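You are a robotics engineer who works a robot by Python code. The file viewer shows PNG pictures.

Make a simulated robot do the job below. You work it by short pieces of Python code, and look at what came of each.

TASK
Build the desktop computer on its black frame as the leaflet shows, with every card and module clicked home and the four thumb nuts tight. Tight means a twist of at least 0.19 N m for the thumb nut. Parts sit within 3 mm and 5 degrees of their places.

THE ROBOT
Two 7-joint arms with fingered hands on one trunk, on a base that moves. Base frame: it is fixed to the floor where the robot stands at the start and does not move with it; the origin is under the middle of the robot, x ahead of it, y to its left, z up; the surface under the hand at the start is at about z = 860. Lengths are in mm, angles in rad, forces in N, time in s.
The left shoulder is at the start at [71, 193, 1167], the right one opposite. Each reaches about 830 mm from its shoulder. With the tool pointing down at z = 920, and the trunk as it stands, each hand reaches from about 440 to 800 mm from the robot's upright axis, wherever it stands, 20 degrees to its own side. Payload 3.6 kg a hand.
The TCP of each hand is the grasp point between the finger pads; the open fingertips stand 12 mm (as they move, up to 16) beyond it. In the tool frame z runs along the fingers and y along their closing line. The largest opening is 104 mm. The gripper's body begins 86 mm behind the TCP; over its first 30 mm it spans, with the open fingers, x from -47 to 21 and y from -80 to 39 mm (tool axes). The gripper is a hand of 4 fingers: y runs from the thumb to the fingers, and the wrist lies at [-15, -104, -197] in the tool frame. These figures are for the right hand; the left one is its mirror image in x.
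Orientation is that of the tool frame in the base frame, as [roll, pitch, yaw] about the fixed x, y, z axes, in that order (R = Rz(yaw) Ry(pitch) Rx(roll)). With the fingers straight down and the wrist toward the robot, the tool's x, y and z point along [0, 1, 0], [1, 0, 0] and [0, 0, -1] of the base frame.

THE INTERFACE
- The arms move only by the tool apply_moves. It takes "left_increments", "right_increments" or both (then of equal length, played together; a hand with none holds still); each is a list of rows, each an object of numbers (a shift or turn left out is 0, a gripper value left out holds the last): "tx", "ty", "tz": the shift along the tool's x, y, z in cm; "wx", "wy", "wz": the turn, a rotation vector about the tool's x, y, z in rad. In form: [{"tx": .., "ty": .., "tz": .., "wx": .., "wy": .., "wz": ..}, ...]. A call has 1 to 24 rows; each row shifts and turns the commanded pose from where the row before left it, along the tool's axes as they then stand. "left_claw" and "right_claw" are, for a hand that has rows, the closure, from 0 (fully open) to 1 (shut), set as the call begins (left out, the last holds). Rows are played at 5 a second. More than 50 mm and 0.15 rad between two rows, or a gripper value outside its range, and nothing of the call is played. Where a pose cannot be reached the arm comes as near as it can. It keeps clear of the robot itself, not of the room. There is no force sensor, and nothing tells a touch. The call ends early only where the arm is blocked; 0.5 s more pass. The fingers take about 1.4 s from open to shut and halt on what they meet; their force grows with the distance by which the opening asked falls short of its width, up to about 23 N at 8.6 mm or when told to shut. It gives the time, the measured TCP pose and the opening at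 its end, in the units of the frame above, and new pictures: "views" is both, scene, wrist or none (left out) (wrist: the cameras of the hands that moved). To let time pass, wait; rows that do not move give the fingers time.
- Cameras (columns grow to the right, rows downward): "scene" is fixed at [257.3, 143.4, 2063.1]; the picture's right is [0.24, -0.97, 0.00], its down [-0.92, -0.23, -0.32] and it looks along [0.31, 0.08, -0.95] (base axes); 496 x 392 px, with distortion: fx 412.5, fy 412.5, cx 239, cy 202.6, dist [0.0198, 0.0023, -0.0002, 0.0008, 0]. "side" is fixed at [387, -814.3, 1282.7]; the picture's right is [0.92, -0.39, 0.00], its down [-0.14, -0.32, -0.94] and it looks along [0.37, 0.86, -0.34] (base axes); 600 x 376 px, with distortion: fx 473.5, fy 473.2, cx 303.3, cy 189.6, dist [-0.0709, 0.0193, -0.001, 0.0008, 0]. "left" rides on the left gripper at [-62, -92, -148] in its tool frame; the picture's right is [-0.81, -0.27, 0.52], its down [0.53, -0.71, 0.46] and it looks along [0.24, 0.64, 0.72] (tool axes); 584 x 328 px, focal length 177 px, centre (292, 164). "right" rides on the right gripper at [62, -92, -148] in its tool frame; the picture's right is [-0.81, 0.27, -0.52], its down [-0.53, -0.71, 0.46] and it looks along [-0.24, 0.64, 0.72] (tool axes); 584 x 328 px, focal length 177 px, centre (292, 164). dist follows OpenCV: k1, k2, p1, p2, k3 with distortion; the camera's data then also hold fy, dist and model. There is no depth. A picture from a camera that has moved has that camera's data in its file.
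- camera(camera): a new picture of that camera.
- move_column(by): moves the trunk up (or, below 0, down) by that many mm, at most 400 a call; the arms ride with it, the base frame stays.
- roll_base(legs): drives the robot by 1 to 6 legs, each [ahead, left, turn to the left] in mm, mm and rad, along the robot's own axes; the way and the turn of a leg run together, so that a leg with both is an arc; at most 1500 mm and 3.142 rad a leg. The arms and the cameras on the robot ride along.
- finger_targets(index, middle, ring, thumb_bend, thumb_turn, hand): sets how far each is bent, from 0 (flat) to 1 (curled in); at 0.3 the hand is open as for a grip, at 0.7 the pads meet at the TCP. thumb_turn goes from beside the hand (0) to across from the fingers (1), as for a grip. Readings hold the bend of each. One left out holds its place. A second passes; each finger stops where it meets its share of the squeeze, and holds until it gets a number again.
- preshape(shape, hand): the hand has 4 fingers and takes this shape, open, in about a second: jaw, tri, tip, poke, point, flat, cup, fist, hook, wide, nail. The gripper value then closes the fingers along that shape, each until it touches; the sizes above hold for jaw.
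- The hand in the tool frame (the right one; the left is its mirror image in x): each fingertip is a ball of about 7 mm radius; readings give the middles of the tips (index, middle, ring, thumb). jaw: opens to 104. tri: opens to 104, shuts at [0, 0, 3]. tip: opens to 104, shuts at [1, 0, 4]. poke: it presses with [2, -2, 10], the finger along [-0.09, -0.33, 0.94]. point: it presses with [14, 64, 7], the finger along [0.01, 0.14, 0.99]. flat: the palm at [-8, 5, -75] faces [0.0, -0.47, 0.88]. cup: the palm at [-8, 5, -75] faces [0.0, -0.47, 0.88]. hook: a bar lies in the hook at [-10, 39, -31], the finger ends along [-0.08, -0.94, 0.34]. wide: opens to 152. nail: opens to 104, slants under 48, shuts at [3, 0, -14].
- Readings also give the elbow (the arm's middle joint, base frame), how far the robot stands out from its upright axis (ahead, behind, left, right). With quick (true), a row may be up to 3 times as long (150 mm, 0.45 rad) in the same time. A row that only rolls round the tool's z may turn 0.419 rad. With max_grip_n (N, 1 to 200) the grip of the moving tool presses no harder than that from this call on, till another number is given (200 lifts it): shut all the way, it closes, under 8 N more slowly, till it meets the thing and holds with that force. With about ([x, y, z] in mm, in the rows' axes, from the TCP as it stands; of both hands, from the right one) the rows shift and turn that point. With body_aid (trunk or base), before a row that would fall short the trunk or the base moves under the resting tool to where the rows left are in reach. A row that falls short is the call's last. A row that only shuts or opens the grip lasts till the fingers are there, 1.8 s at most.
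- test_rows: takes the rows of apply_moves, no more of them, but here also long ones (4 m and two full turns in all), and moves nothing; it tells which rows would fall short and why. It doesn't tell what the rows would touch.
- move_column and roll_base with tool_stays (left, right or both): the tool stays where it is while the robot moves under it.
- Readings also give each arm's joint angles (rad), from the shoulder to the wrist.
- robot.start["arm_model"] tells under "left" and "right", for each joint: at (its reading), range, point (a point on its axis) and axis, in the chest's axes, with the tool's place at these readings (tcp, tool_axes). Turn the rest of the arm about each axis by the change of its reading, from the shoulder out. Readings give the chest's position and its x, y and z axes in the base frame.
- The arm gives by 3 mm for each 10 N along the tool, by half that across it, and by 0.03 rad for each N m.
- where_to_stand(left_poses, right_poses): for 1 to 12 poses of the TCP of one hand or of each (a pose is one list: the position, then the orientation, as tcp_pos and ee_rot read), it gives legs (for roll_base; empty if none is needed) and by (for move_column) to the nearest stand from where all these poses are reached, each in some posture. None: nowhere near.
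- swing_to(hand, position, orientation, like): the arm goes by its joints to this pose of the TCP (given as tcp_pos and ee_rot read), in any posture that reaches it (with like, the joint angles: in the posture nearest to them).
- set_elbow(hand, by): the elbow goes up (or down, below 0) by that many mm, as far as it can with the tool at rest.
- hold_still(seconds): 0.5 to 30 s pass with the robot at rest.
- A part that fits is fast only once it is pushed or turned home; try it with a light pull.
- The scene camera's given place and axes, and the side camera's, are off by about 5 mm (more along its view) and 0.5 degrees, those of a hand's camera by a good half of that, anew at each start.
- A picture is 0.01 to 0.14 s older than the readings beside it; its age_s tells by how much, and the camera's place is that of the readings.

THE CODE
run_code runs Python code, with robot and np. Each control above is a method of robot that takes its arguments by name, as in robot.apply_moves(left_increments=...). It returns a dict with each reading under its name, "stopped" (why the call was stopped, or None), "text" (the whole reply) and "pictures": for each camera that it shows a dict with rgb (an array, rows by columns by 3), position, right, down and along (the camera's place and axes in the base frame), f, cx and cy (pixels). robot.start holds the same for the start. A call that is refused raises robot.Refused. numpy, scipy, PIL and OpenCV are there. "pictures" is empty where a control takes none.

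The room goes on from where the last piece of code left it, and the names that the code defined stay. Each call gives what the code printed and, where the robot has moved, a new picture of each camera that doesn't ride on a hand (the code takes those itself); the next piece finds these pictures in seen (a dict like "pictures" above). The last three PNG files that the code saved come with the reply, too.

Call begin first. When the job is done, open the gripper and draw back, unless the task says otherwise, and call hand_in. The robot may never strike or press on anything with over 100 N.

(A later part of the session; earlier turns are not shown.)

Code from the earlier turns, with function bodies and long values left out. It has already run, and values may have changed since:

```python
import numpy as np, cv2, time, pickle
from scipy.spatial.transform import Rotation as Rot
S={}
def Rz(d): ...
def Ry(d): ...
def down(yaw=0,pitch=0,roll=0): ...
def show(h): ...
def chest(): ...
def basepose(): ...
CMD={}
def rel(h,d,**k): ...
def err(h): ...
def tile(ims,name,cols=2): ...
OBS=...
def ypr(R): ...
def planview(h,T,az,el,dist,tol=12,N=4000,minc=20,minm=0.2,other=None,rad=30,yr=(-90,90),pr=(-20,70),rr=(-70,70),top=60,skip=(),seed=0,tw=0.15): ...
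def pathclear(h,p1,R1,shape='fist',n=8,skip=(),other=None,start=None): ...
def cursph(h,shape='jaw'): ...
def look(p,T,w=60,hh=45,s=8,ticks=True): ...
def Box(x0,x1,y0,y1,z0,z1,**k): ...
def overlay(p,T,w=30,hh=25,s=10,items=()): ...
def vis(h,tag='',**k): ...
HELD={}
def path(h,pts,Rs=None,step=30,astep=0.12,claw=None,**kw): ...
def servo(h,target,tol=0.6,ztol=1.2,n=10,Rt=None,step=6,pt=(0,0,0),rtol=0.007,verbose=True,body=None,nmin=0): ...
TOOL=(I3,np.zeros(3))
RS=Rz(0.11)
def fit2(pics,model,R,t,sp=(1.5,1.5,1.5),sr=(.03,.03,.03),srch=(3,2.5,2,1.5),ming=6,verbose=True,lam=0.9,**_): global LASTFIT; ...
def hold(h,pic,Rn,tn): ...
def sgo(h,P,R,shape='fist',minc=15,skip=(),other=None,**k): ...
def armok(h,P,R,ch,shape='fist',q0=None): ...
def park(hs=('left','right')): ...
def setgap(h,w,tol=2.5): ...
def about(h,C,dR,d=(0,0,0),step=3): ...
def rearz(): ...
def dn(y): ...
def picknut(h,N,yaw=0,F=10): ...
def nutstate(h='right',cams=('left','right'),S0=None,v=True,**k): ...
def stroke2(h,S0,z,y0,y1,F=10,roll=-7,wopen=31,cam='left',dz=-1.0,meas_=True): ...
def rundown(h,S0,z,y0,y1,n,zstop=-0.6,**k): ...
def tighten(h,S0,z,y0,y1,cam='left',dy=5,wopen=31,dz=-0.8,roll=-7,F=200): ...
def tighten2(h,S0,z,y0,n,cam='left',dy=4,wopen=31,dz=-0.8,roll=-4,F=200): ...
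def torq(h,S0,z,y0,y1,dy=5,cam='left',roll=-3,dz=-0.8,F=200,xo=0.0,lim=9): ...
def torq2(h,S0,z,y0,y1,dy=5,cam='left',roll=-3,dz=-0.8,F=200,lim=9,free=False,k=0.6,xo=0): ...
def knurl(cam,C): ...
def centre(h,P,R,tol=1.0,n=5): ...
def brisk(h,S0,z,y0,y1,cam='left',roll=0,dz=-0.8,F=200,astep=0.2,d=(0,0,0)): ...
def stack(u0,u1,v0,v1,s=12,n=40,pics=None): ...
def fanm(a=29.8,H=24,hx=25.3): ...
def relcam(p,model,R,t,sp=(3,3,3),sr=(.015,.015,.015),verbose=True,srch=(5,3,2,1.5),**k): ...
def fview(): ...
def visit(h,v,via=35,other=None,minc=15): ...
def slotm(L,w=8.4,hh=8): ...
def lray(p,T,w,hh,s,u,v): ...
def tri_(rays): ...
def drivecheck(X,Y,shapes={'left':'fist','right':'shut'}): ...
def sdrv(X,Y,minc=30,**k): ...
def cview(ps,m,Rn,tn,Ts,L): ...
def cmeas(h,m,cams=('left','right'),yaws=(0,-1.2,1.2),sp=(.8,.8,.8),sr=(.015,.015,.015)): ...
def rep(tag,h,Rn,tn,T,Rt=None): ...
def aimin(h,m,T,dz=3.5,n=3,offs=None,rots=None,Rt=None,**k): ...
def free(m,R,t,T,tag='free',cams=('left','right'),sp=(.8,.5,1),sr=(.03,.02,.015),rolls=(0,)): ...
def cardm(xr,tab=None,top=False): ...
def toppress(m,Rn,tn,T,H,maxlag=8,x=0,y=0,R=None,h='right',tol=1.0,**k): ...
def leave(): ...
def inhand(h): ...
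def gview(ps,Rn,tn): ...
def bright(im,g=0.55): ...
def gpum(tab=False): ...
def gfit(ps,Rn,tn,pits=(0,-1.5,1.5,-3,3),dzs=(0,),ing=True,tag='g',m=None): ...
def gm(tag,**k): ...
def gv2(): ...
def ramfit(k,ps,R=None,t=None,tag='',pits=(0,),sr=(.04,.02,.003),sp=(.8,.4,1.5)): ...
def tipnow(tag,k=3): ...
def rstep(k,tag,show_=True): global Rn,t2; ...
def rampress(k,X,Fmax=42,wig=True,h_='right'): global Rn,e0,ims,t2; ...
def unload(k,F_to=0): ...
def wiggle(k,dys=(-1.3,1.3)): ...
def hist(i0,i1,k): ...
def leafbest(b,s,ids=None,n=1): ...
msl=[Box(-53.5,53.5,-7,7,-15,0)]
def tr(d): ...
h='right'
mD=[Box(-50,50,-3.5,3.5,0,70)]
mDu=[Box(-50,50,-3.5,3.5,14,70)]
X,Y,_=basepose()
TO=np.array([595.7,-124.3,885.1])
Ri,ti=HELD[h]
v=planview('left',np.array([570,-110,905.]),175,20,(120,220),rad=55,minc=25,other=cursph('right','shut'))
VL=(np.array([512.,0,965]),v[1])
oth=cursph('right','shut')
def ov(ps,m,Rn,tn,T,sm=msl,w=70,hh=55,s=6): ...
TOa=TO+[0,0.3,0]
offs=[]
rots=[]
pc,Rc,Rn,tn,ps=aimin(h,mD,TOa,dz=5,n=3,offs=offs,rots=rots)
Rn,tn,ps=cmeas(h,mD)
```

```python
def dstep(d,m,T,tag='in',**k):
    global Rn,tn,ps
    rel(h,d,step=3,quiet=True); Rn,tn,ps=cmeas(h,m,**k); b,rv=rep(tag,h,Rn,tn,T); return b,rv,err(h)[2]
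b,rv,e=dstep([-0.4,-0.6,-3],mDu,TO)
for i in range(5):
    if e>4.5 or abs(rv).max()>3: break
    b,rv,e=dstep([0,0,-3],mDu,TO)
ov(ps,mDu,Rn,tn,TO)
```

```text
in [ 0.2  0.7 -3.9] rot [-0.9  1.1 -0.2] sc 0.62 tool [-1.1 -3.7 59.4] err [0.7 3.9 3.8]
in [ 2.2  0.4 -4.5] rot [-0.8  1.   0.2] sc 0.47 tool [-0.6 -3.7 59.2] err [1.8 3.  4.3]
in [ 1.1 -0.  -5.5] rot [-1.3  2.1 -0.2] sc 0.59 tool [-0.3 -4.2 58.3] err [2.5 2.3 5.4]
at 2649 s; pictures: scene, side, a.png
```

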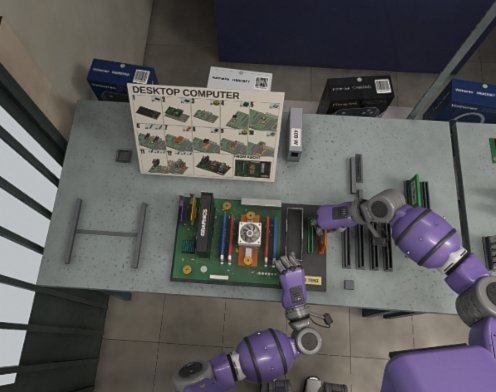

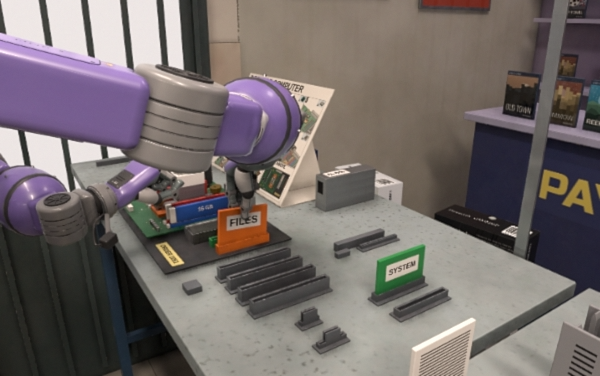

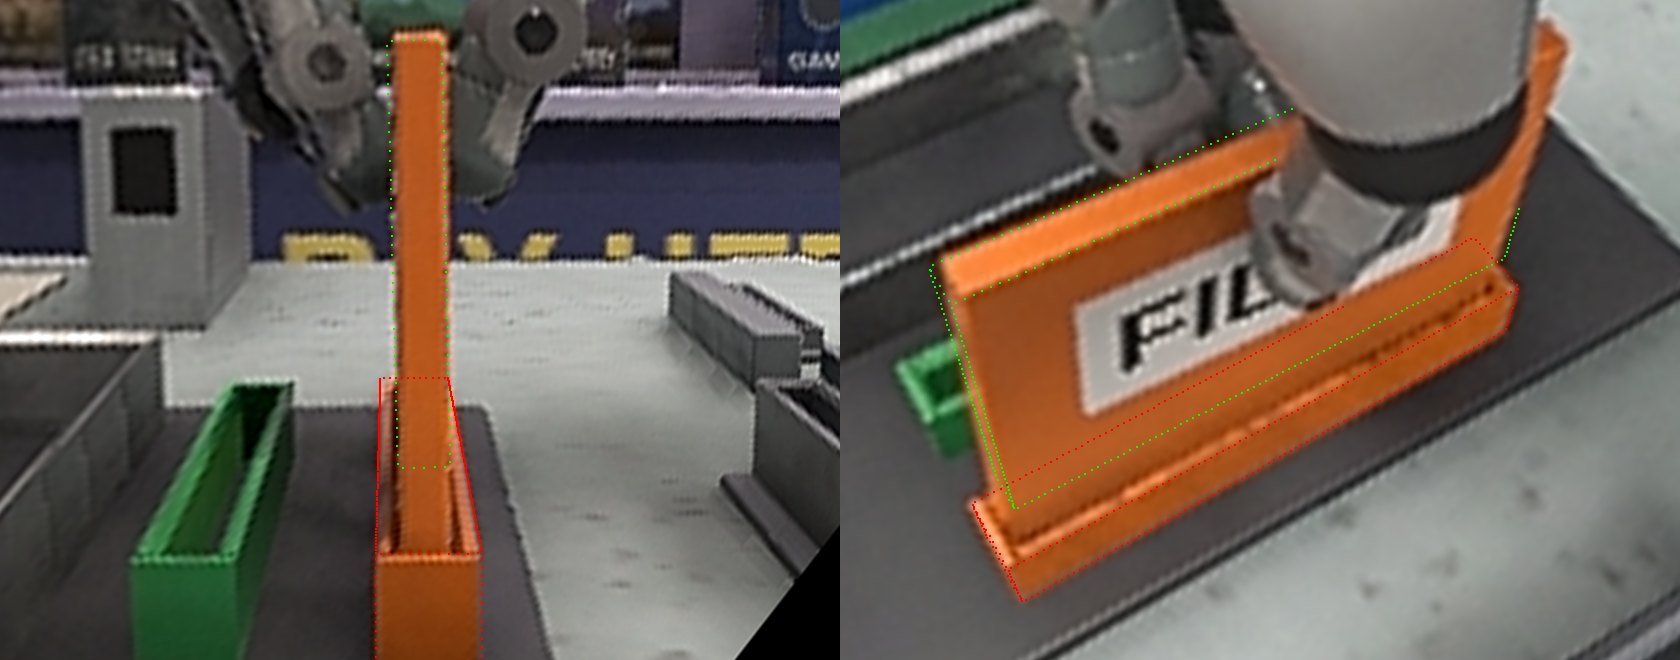

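```python
rel(h,[0.8,0.5,4],step=3,quiet=True)
ps={c:vis(c) for c in ('left','right')}
L=[]
for pp in (0,2,4,6):
    R2,t2_=fit2(list(ps.values()),[Box(-50,50,-3.5,3.5,8,70)],Ry(pp)@RS,TO+[0,0,-2-50*np.radians(pp)],sp=(1.5,1,1.5),sr=(.02,.02,.015),verbose=False); L.append((LASTSC,R2,t2_)); print(pp,(t2_-TO).round(1),Rot.from_matrix(R2@RS.T).as_rotvec(degrees=True).round(1),round(LASTSC,2))
L.sort(key=lambda a:-a[0]); _,Rn,tn=L[0]; print(err(h),S['right_fingertips'])
tile([look(ps['left'],TO+[-52,0,0],16,14,25),look(ps['right'],TO+[-50,0,0],16,14,25),look(ps['right'],TO+[50,0,0],16,14,25),overlay(ps['right'],TO+[0,0,30],80,70,5,[(mD,Rn,tn)])],'a.png',2)
```

```text
0 [ 1.1  0.3 -3.6] [-0.   1.4 -0.6] 0.48
2 [-0.8 -0.1 -5. ] [-0.6  3.1 -0.7] 0.51
4 [-1.4  0.1 -6. ] [-0.8  4.2 -0.4] 0.56
6 [ 0.   0.3 -7.1] [-1.1  5.3  0.1] 0.57
[ 0.6  2.7  3.4  3.1 -2.4 -1.4] [[9.7, 6.0, 3.9], [-8.7, 6.4, 3.0], [-24.9, -3.7, -65.8], [-0.6, -11.2, 2.5]]
at 2650 s; pictures: scene, side, a.png
```

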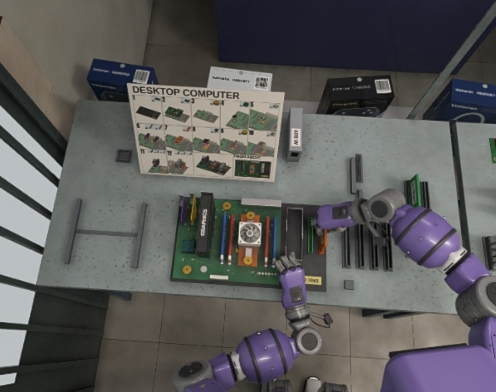

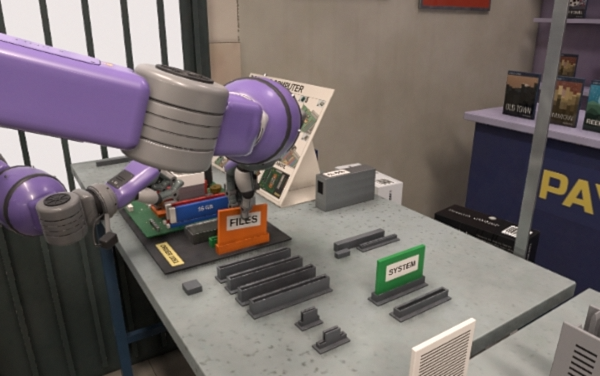

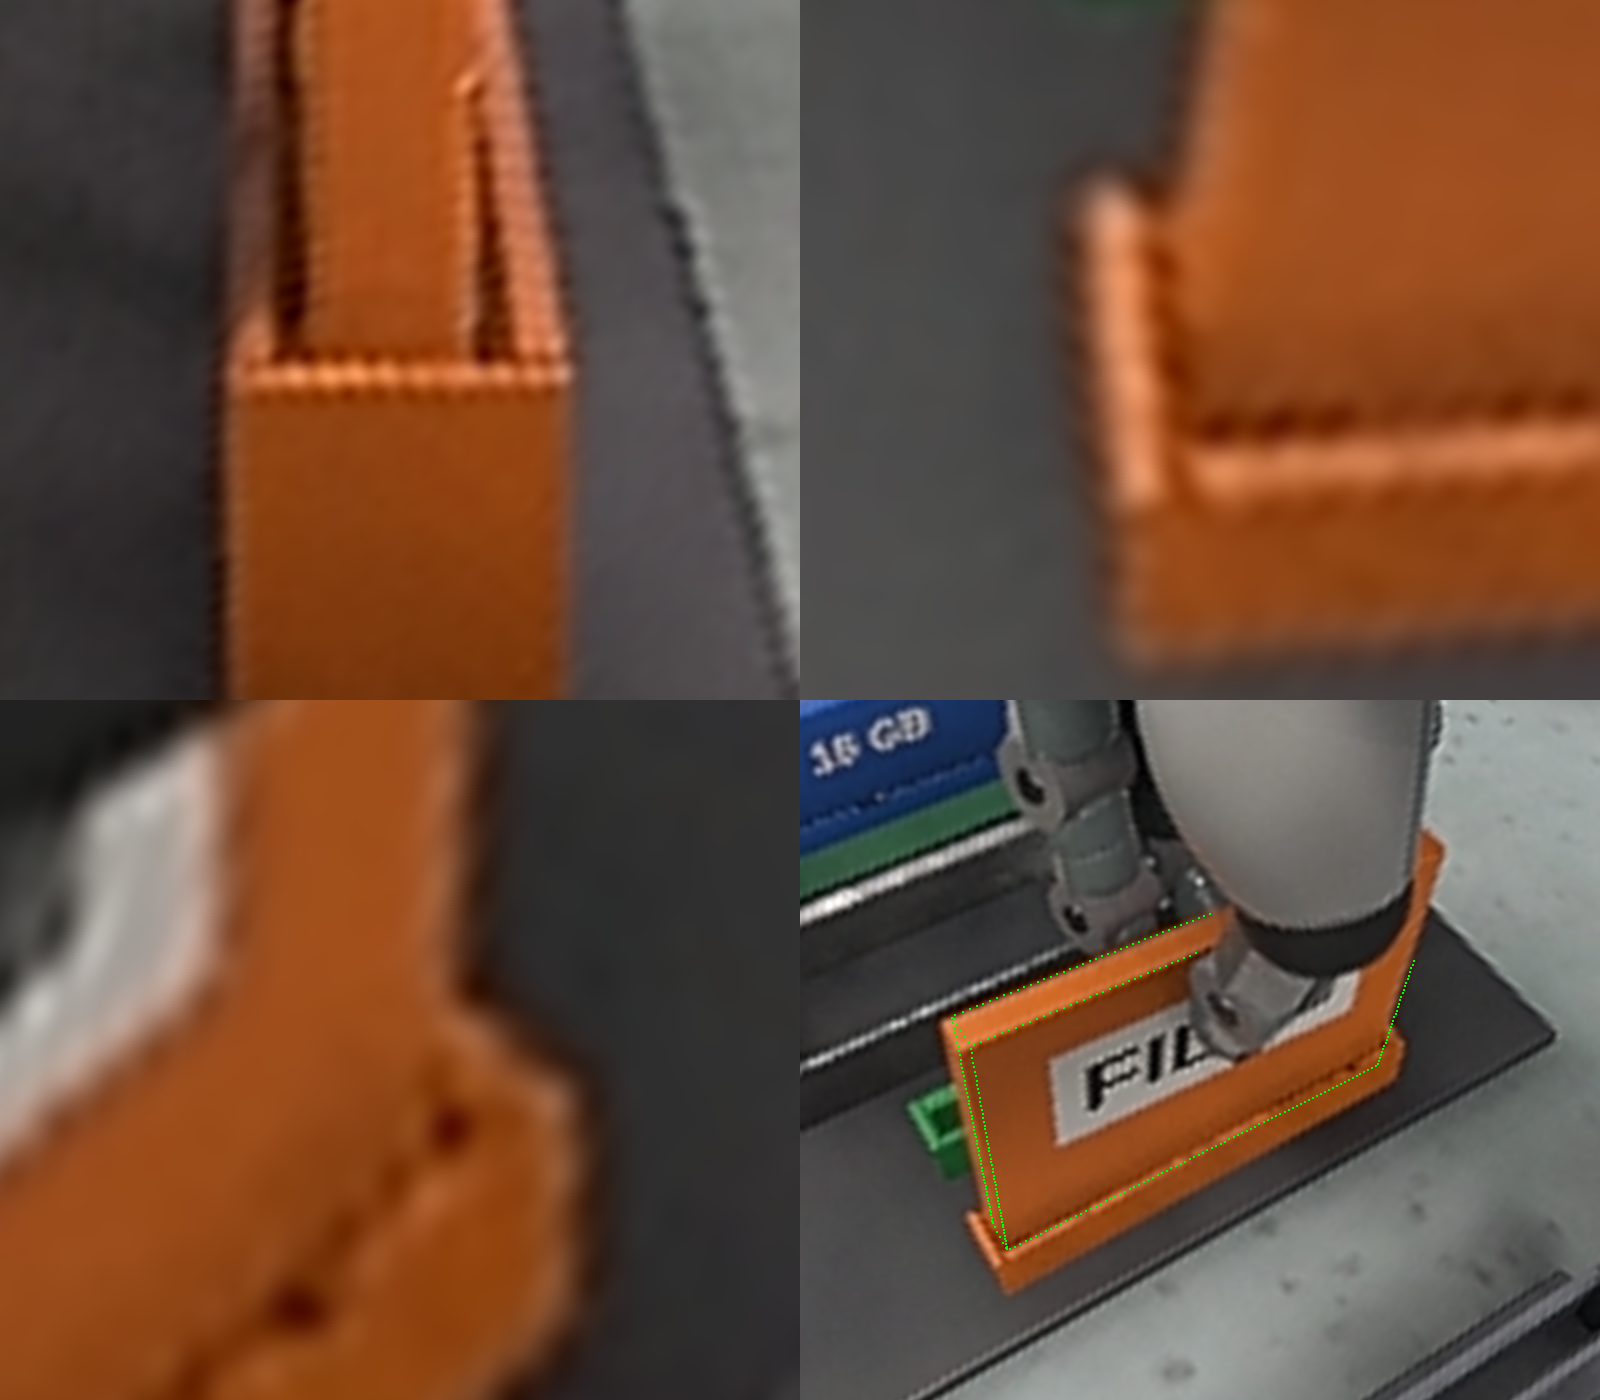

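```python
R2,t2_=L[1][1:] if 0 else (Ry(4)@RS,TO+[-1.4,0.1,-6])
hold(h,ps['right'],R2,t2_)
rel(h,[0,0.8,14],step=4,quiet=True)
ps={c:vis(c) for c in ('left','right')}; P,R=ps[h]['tool']; Ri,ti=HELD[h]
L=[]
for pp in (-2,-1,0,1,2):
    R2,t2_=fit2(list(ps.values()),mD,Ry(pp)@R@Ri,P+Ry(pp)@R@ti,sp=(1.5,1,1.5),sr=(.02,.02,.015),verbose=False); L.append((LASTSC,R2,t2_)); print(pp,(t2_-TO).round(1),Rot.from_matrix(R2@RS.T).as_rotvec(degrees=True).round(1),round(LASTSC,2))
L.sort(key=lambda a:-a[0]); _,Rn,tn=L[0]; hold(h,ps[h],Rn,tn); print(HELD[h][1],err(h))
tile([overlay(ps['left'],TO+[0,0,30],80,70,5,[(mD,Rn,tn)]),overlay(ps['right'],TO+[0,0,30],80,70,5,[(mD,Rn,tn),(msl,RS,TO)])],'a.png',2)
```

```text
-2 [-3.3  1.4  5. ] [-0.3  2.9 -0.5] 0.61
-1 [-4.2  1.6  4.6] [-0.3  3.8 -0.3] 0.65
0 [-4.5  1.8  4.4] [-0.3  4.1 -0.2] 0.66
1 [-4.7  1.8  4.3] [-0.3  4.4 -0. ] 0.66
2 [-5.   1.9  4.1] [-0.3  4.7  0. ] 0.66
[ 3.55636855 -3.05360134 60.83227237] [-1.8  2.6  0.8 -0.8  3.6  0.6]
at 2651 s; pictures: scene, side, a.png
```

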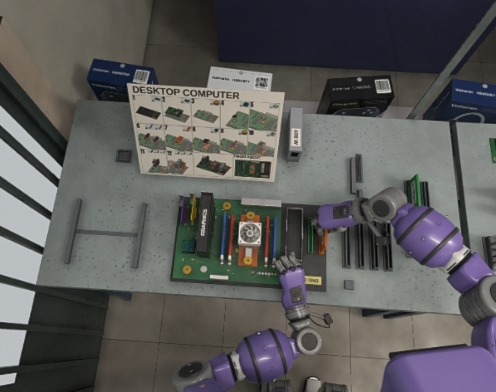

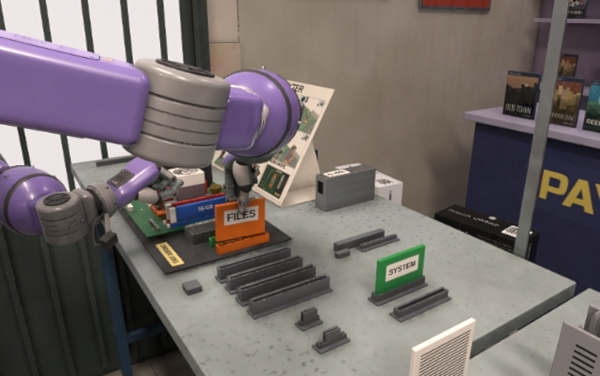

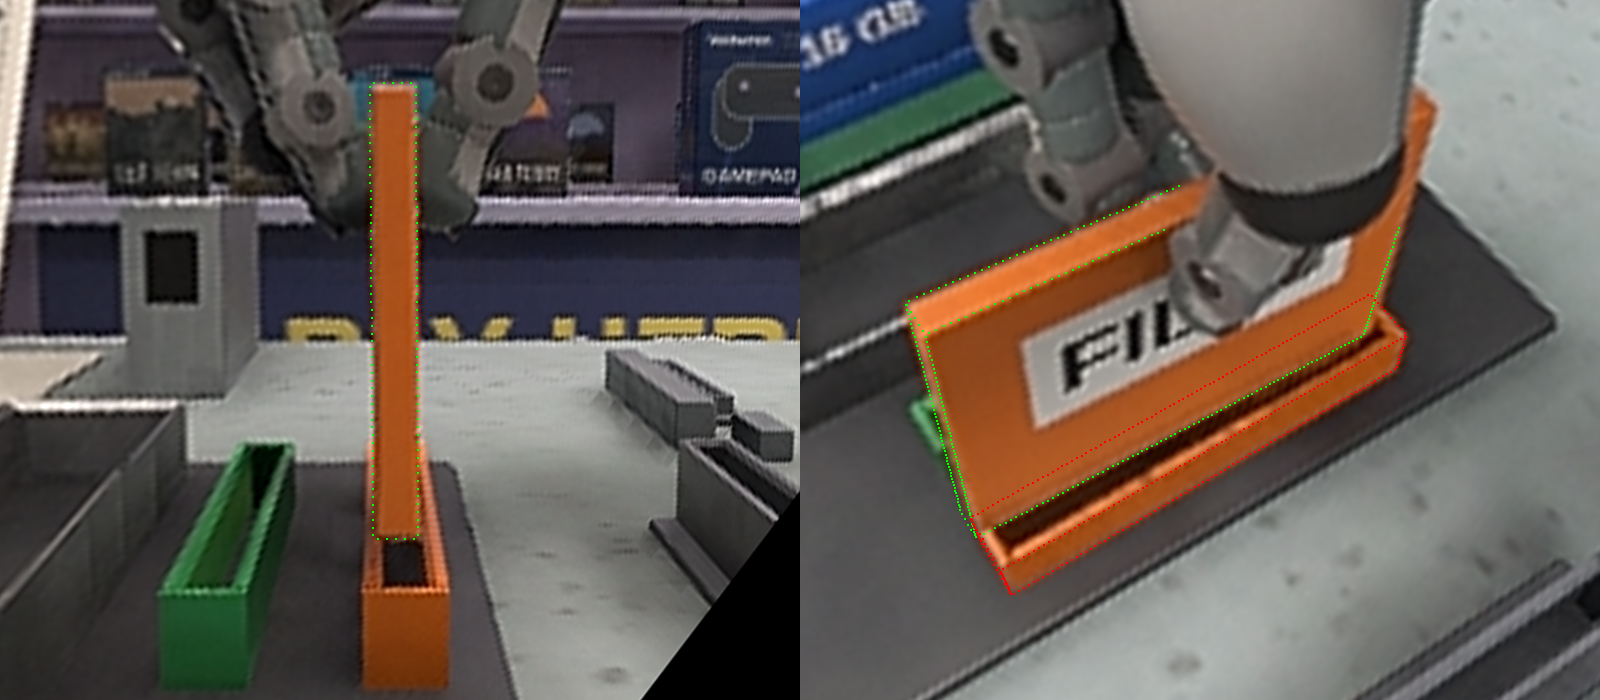

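```python
Rt=Ry(2.8)@RS
rel(h,[0,0,10],step=5,quiet=True)
offs=[];rots=[]
pc,Rc,Rn,tn,ps=aimin(h,mD,TO+[-1.2,0,0],dz=13,n=2,offs=offs,rots=rots,Rt=Rt,sp=(.6,.6,.4),sr=(.01,.01,.008))
B=HELD[h]
servo(h,TO+[-1.2,0,5.5],body=B,Rt=Rt,tol=0.7,ztol=1.2,n=5,rtol=0.012)
def pred(tag='',c=('left','right')):
    global ps,Rn,tn
    ps={k:vis(k) for k in c}; P,R=ps[h]['tool']; Rn,tn=R@B[0],P+R@B[1]
    print(tag,'pred',(tn-TT).round(1),Rot.from_matrix(Rn@RS.T).as_rotvec(degrees=True).round(1),'err',err(h)[:3])
TT=TO; pred()
ov(ps,mD,Rn,tn,TO)
```

```text
hov [-2.3  1.2 14.2] rot [-0.7  1.6 -1.3] sc 0.62 tool [ 2.9 -3.4 61.1] err [-1.   3.   1.2]
 hov [-1.4  0.4 12.4] rot [-0.1  0.4  0.7] sc 0.66 tool [ 3.1 -3.7 60.4] err [-1.4  2.6  0.9]
 hov [ 0.6  0.1 12.7] rot [-0.1 -0.3  0.7] sc 0.66 tool [ 3.9 -3.1 59.8] err [-0.1  2.5 -0. ]
servo 4 [-2.4 -0.   1.1] [ 1.1 -0.   0.6] [ 0.6  0.4 -0.4] rot [-2. -4. -3.]
 pred [-0.6  0.3  5.2] [-0.1  2.6 -0.2] err [-0.4  3.1  1.3]
at 2656 s; pictures: scene, side, a.png
```

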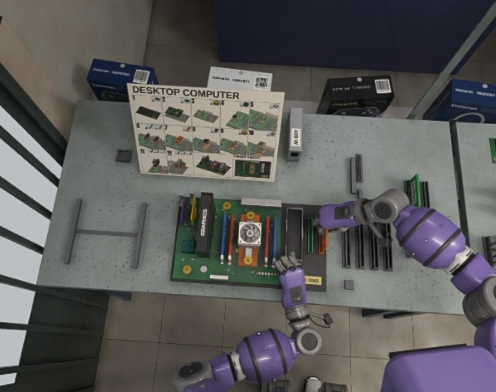

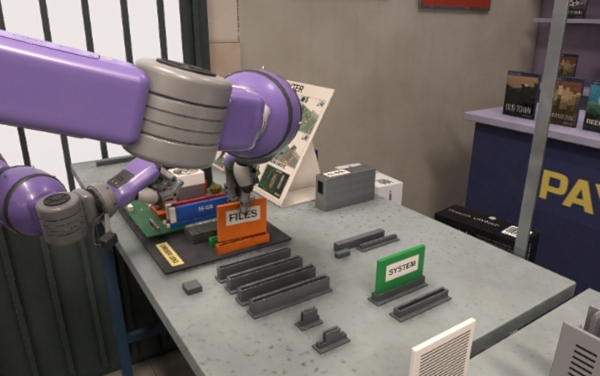

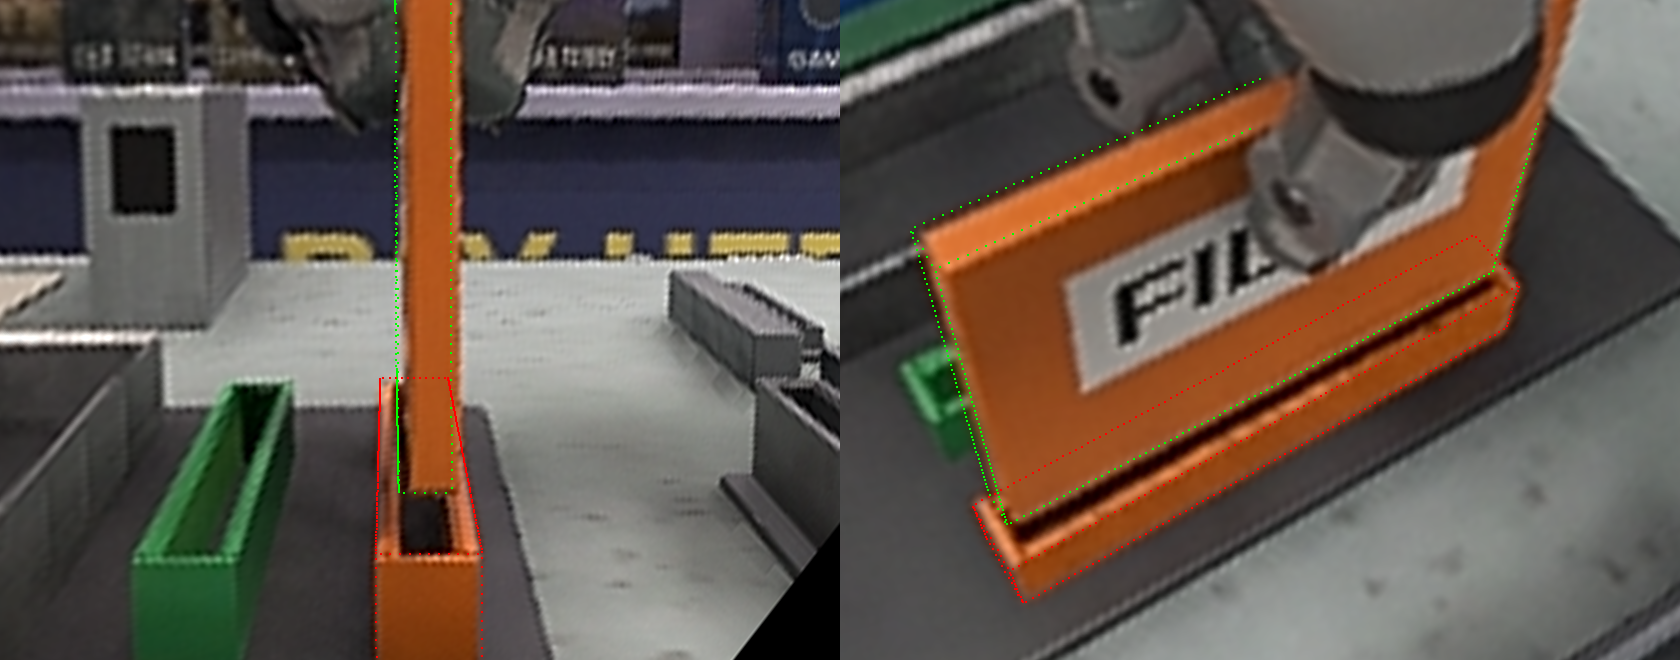

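```python
def mfit(ps,m,R,t,T,yaws=(-1.2,0,1.2),pits=(0,),sp=(1,1,.7),sr=(.02,.015,.02),verbose=True):
    L=[]
    for yy in yaws:
        for pp in pits:
            R2,t2_=fit2(list(ps.values()),m,Rz(yy)@Ry(pp)@R,t,sp=sp,sr=sr,verbose=False); L.append((LASTSC,R2,t2_))
            if verbose: print(yy,pp,(t2_-T).round(1),Rot.from_matrix(R2@RS.T).as_rotvec(degrees=True).round(1),round(LASTSC,2))
    L.sort(key=lambda a:-a[0]); return L[0][1:]
Rn,tn=mfit(ps,mD,Rn,tn+[0,-.7,0],TO,pits=(-1,1))
tile([overlay(ps['left'],TO+[0,0,35],70,65,6,[(mD,Rn,tn),(msl,RS,TO)]),overlay(ps['right'],TO+[0,0,35],80,65,6,[(mD,Rn,tn),(msl,RS,TO)])],'a.png',2)
```

```text
-1.2 -1 [ 0.1 -1.   5.8] [-0.2  1.4 -0.7] 0.71
-1.2 1 [-0.6 -0.8  5.3] [-0.1  2.4 -0.4] 0.64
0 -1 [ 0.2 -1.   5.8] [-0.2  1.4 -0.7] 0.71
0 1 [-0.4 -1.   5.5] [-0.1  2.3 -0.6] 0.71
1.2 -1 [ 0.1 -1.   5.7] [-0.2  1.4 -0.6] 0.7
1.2 1 [-0.9 -0.4  4.8] [-0.2  2.9  0.2] 0.63
at 2656 s; pictures: a.png
```

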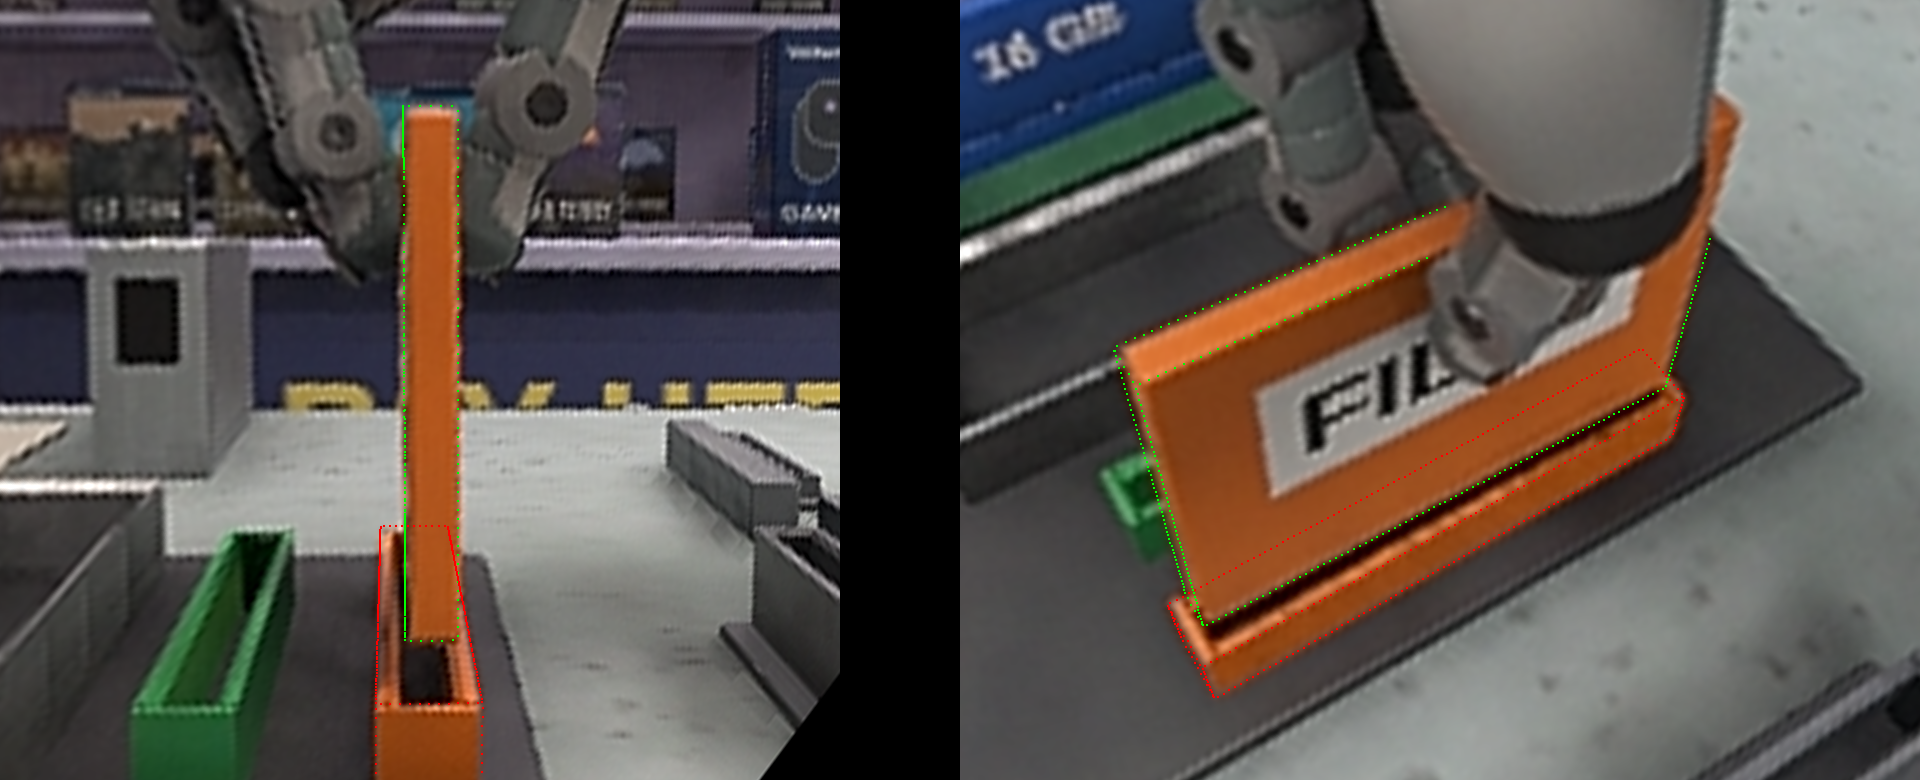

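```python
hold(h,ps[h],Ry(2.1)@RS,TO+[-0.3,-1.0,5.5]); B=HELD[h]
def st(d,tag=''):
    global Rn,tn
    rel(h,d,step=2.5,quiet=True); pred(tag)
    Rn,tn=mfit(ps,[Box(-50,50,-3.5,3.5,max(0,885.5-tn[2]),70)],Rn,tn,TT,yaws=(0,),pits=(-1,1),verbose=False); rv=Rot.from_matrix(Rn@RS.T).as_rotvec(degrees=True)
    print('     fit',(tn-TT).round(1),rv.round(1),'front',round(tn[2]-TT[2]+50*np.radians(rv[1]),1),round(LASTSC,2)); return err(h)[2]
def ov2(m=None,sm=None):
    tile([overlay(ps['left'],TT+[0,0,30],60,60,6,[(m or mD,Rn,tn),(sm or msl,RS,TT)]),overlay(ps['right'],TT+[0,0,30],80,60,6,[(m or mD,Rn,tn),(sm or msl,RS,TT)])],'a.png',2)
st([-0.3,0.9,-4],'a'); st([0,0,-3.5],'b'); ov2()
```

```text
a pred [-0.1  2.2  2.1] [ 0.1  2.  -0. ] err [-0.2  3.8  0.5]
     fit [-0.5  0.2  2.4] [ 0.3  1.6 -0.5] front 3.8 0.59
b pred [-1.  -1.  -1.2] [ 0.1  2.  -0.1] err [-0.6  2.7  1.5]
     fit [-1.   0.2 -1.3] [-0.7  2.  -0.3] front 0.5 0.68
at 2657 s; pictures: scene, side, a.png
```

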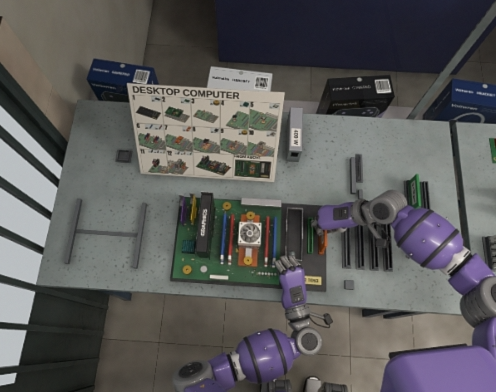

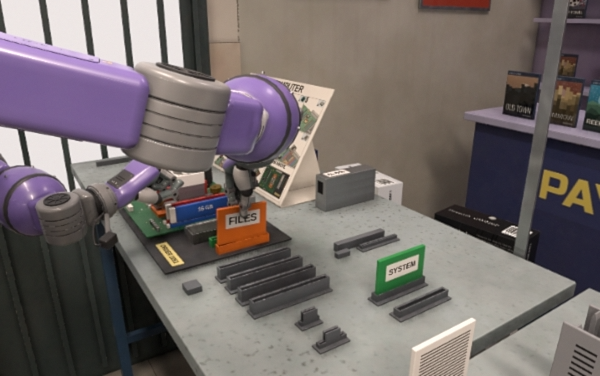

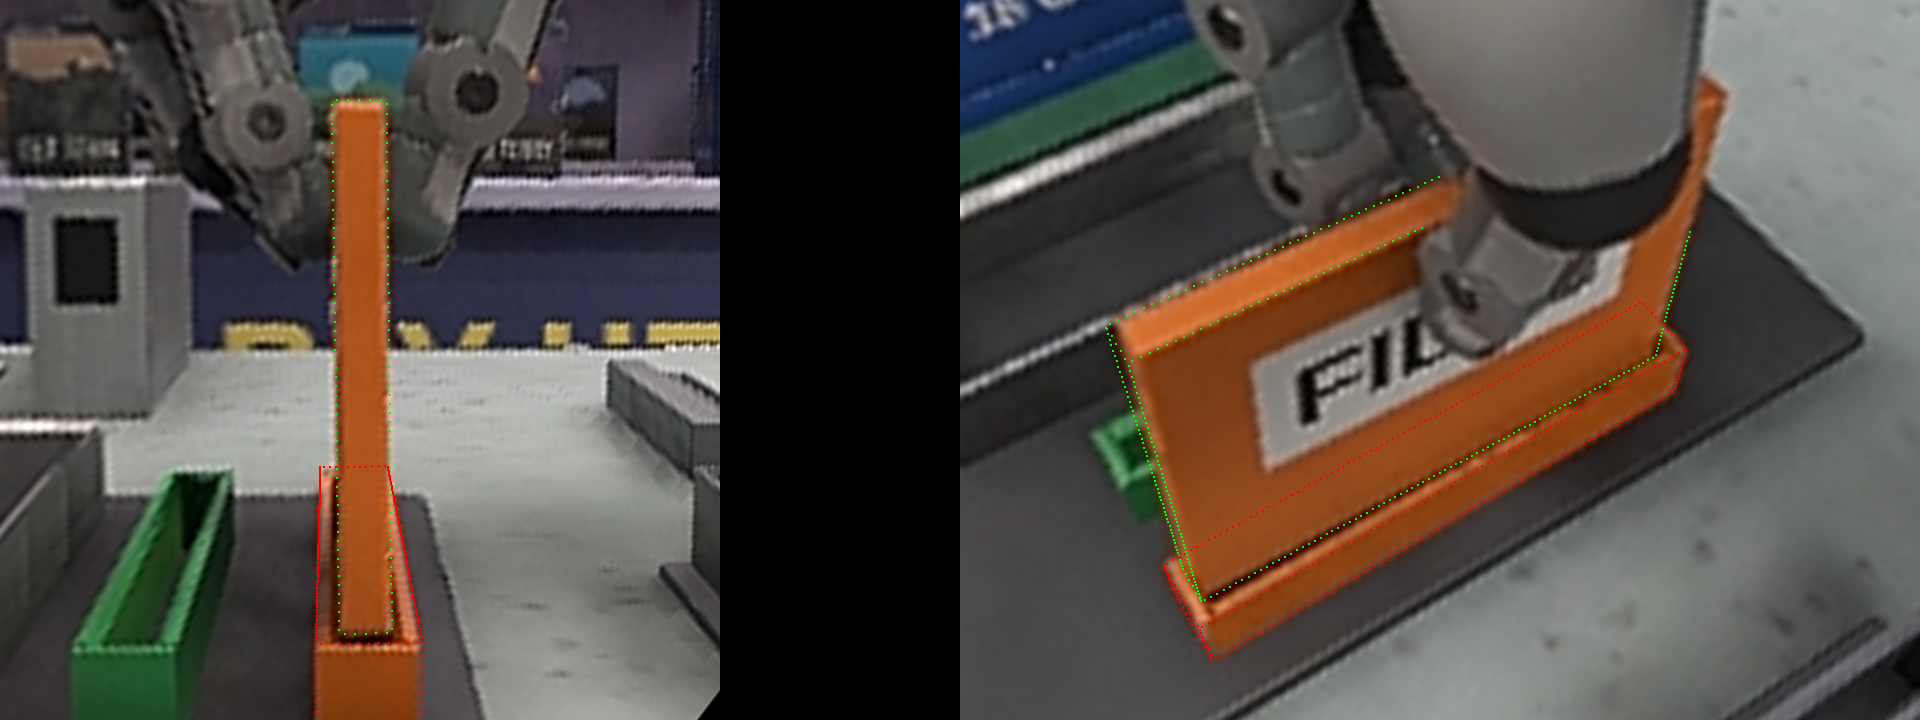

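```python
e=st([0.8,-0.2,-1.5],'c'); e=st([1.4,0,-0.5],'d')
for i in range(6):
    e=st([0,0,-2.5],'e')
    if e>3.4: break
ov2()
```

```text
c pred [-1.3 -1.5 -3.5] [ 0.   2.1 -0.1] err [-0.9  2.4  0.5]
     fit [-0.9 -1.  -4.4] [-0.9  2.8 -0.7] front -1.9 0.66
d pred [ 0.5 -1.2 -2.7] [0.  2.1 0.1] err [-0.3  2.3  0.5]
     fit [-0.2 -0.4 -3.2] [-0.7  2.6 -0.4] front -0.9 0.62
e pred [ 1.3  0.4 -6.5] [ 0.   2.1 -0. ] err [-1.   3.3  0.7]
     fit [ 0.7 -0.6 -7. ] [-0.5  2.8 -0.6] front -4.5 0.59
e pred [-0.1 -1.  -6.6] [-0.   2.1 -0. ] err [-1.5  2.4  0.9]
     fit [ 0.6 -1.  -7.6] [-0.7  1.5 -0.9] front -6.3 0.55
e pred [ 0.2  0.7 -8.2] [0.2 2.2 0. ] err [-1.5  2.   1.8]
     fit [ 1.2 -0.6 -9.3] [ 0.4  1.2 -0.6] front -8.3 0.53
e pred [ -0.8  -1.5 -12.4] [0.1 2.3 0. ] err [-1.1  2.7  1.7]
     fit [ -0.9  -0.3 -12.5] [-0.5  3.4 -0.5] front -9.5 0.63
e pred [ -0.5  -0.9 -12.6] [0.2 2.1 0.2] err [-1.4  2.4  2.6]
     fit [ -0.7   0.1 -13. ] [-0.2  2.8 -0.5] front -10.5 0.63
e pred [ -1.4  -1.2 -14.5] [-0.   2.2  0.4] err [-2.7  2.5  3.7]
     fit [ -0.5  -0.4 -15.4] [-0.   1.1 -0.9] front -14.4 0.68
at 2661 s; pictures: scene, side, a.png
```

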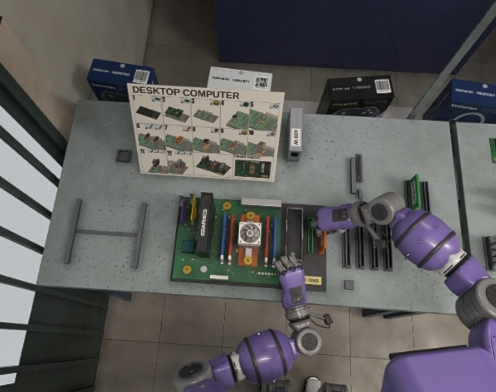

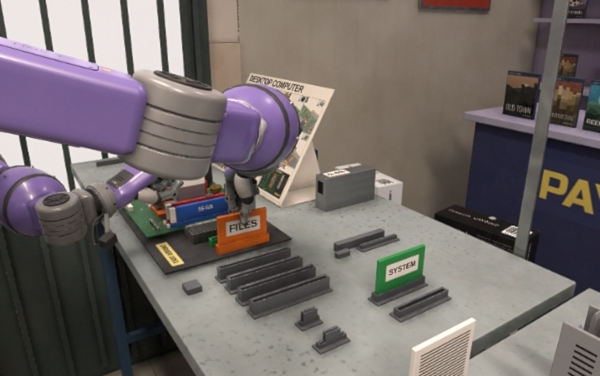

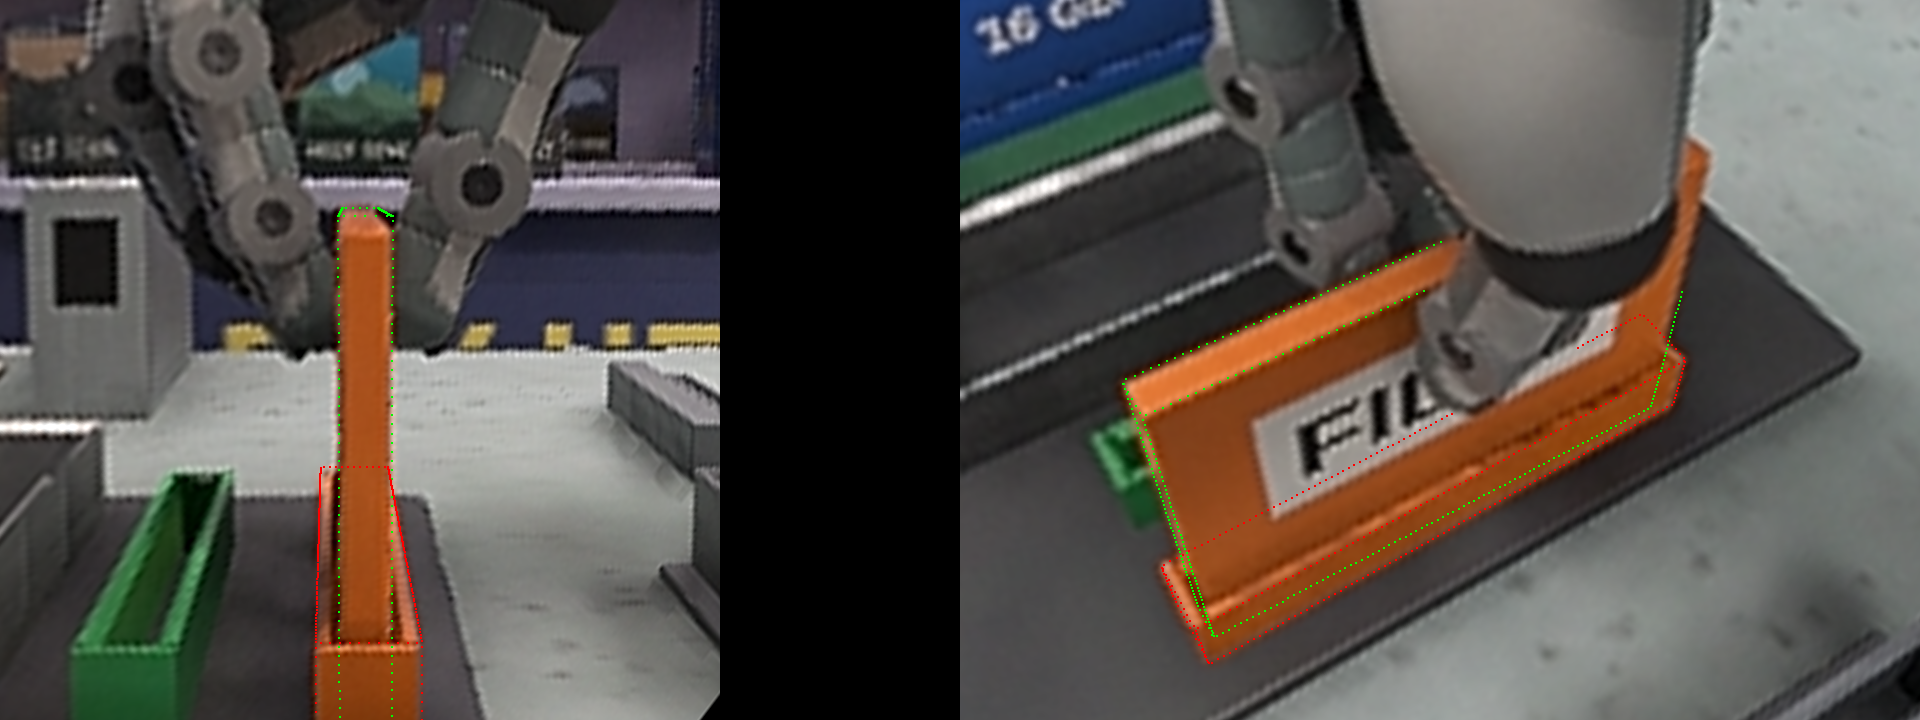

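```python
def topz():
    # the front top edge's height as the left camera sees it
    global ps,Rn,tn
    ps={k:vis(k) for k in ('left','right')}
    Rn,tn=mfit(ps,[Box(-50,50,-3.5,3.5,17,70)],RS,TT+[0,0,-15.8],TT,yaws=(0,),pits=(0,),sr=(.015,.006,.004),sp=(.4,.4,1.2),verbose=False); rv=Rot.from_matrix(Rn@RS.T).as_rotvec(degrees=True)
    print('  fit',(tn-TT).round(1),rv.round(1),round(LASTSC,2),'tcp',(ps[h]['tool'][0]-TT).round(1),'err',err(h)[:3]); return err(h)[2]
rel(h,[-1.2,0,-1.5],step=2,quiet=True); e=topz()
for i in range(4):
    if e>7.3: break
    rel(h,[0,-0.5,-2],step=2,quiet=True); e=topz()
robot.hold_still(seconds=0.5)
rel(h,[0,0.27*(e-1),e-1],step=3,quiet=True); e=topz()
for i in range(3):
    rel(h,[0,0.3,1.5],step=2,quiet=True); e=topz()
    if e<-1.3: break
ov2()
```

```text
fit [  0.   -0.1 -16.5] [-0.7  0.1 -0.1] 0.5 tcp [ 0.1  1.7 45. ] err [-2.   2.6  4.7]
  fit [ -0.    0.1 -16.1] [-0.3 -0.  -0.1] 0.58 tcp [-0.6  1.1 43.9] err [-2.4  3.3  5.6]
  fit [ -0.   0. -16.] [-0.4  0.  -0.1] 0.62 tcp [-0.5  1.1 43.8] err [-2.4  3.8  7.4]
  fit [  0.   -0.1 -16.6] [-0.8  0.1 -0.1] 0.46 tcp [-0.9  2.5 44.2] err [-2.6  2.   1.6]
  fit [  0.1  -0.  -16.4] [-0.6  0.1 -0.1] 0.59 tcp [-0.7  2.5 44.4] err [-2.3  1.7  0.3]
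  fit [  0.    0.  -16.7] [-0.9  0.  -0.2] 0.6 tcp [ 1.   1.7 44. ] err [-2.3  1.5 -1. ]
  fit [ -0.   -0.1 -16.9] [-0.9  0.1 -0.2] 0.61 tcp [ 1.   1.5 44.1] err [-2.3  1.1 -2.2]
at 2666 s; pictures: scene, side, a.png
```

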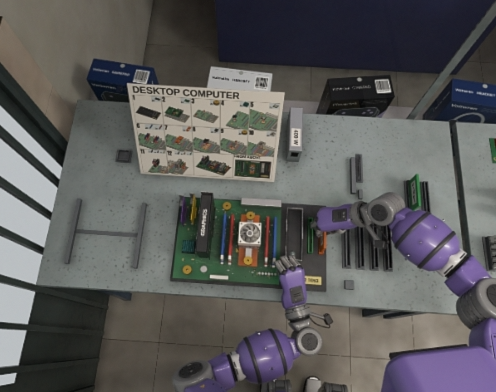

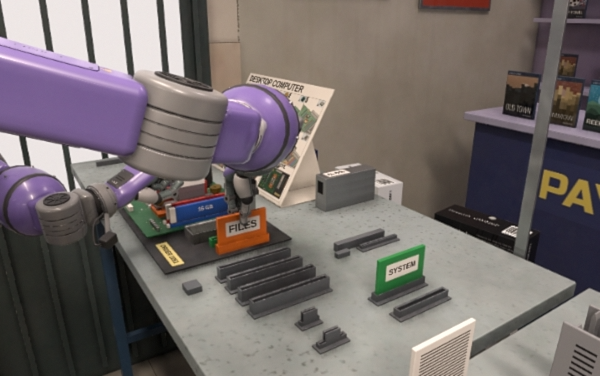

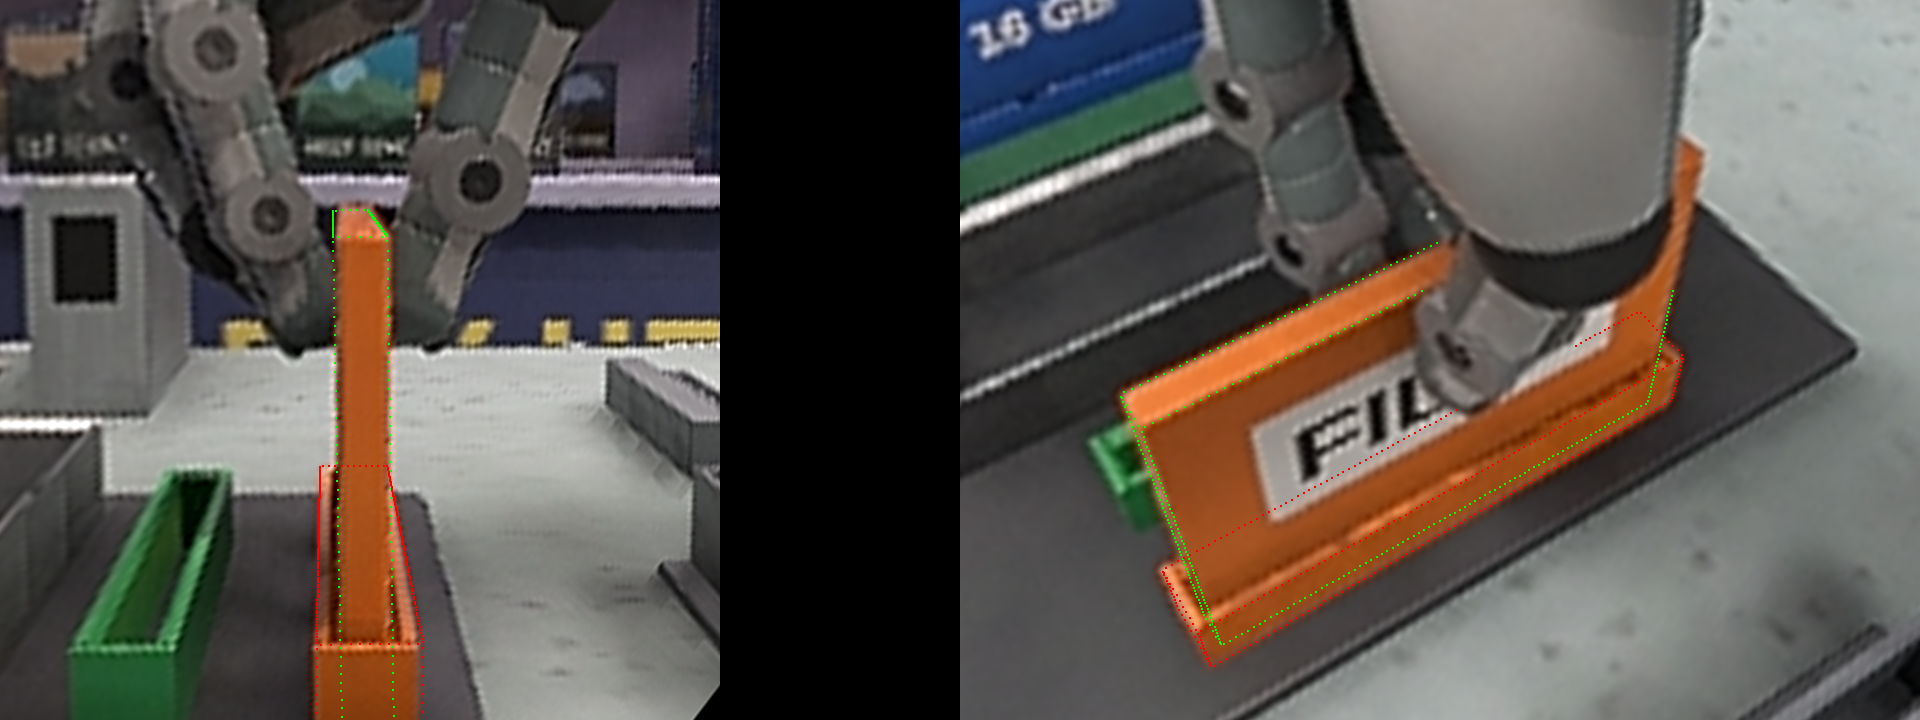

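```python
rel(h,[-1,-0.8,-3],step=2,quiet=True); print(err(h))
setgap(h,24)
rel(h,[0,0,40],step=8,quiet=True)
topz()
OBS['odrv']=(545,646,-128.5,-120,860,940)
sgo('left',VL[0]+[-20,60,70],VL[1],minc=20,other=cursph('right','shut'))
sgo('right',np.r_[CMD['right'][0][:2],1050],down(90),'shut',minc=10,step=20)
X,Y,_=basepose()
sgo('right',np.array([X+480,Y-120,1050]),down(90),'shut',minc=25)
park(['left'])
sdrv(168,-262)
OBS['drives']=(685,800,-410,-380,860,935); OBS['ohold']=(683,797,-460,-435,860,880)
sgo(h,np.array([740,-398,1000.]),down(90),'shut',minc=25); setgap(h,26)
servo(h,np.array([740,-397.7,952]),body=TOOL,Rt=down(90),tol=1.5,ztol=2,n=2,rtol=0.02)
p=vis(h); Rn,tn=fit2([p],mDu,np.eye(3),np.array([740,-397.7,863.4]),sp=(1.5,1.5,.5),sr=(.01,.005,.02))
overlay(p,[742,-400,920],80,60,6,[(mDu,Rn,tn)]).save('a.png')
```

```text
[-1.7  1.8  0.4 -0.4 -1.6  0.7]
gap 25.7 21.7;   fit [ -0.1   0.2 -16.9] [-0.7 -0.1 -0.1] 0.47 tcp [ 2.1  2.6 83.5] err [-1.6  3.6  1. ]
drive clear [(105.3, 'gpuin'), (100.0, 'drives')]
base [ 164.1 -265.3   -0.3]
gap 26.8 23.3; servo 2 [ 0.4  0.1 51.4] [ 0.2  1.1 -0.7] rot [ 1. -5.  6.]
fit [ 740.01 -398.67  863.55] rot [-0.4  0.  -1.3] n [277] inl 0.87
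at 2682 s; pictures: scene, side, a.png
```

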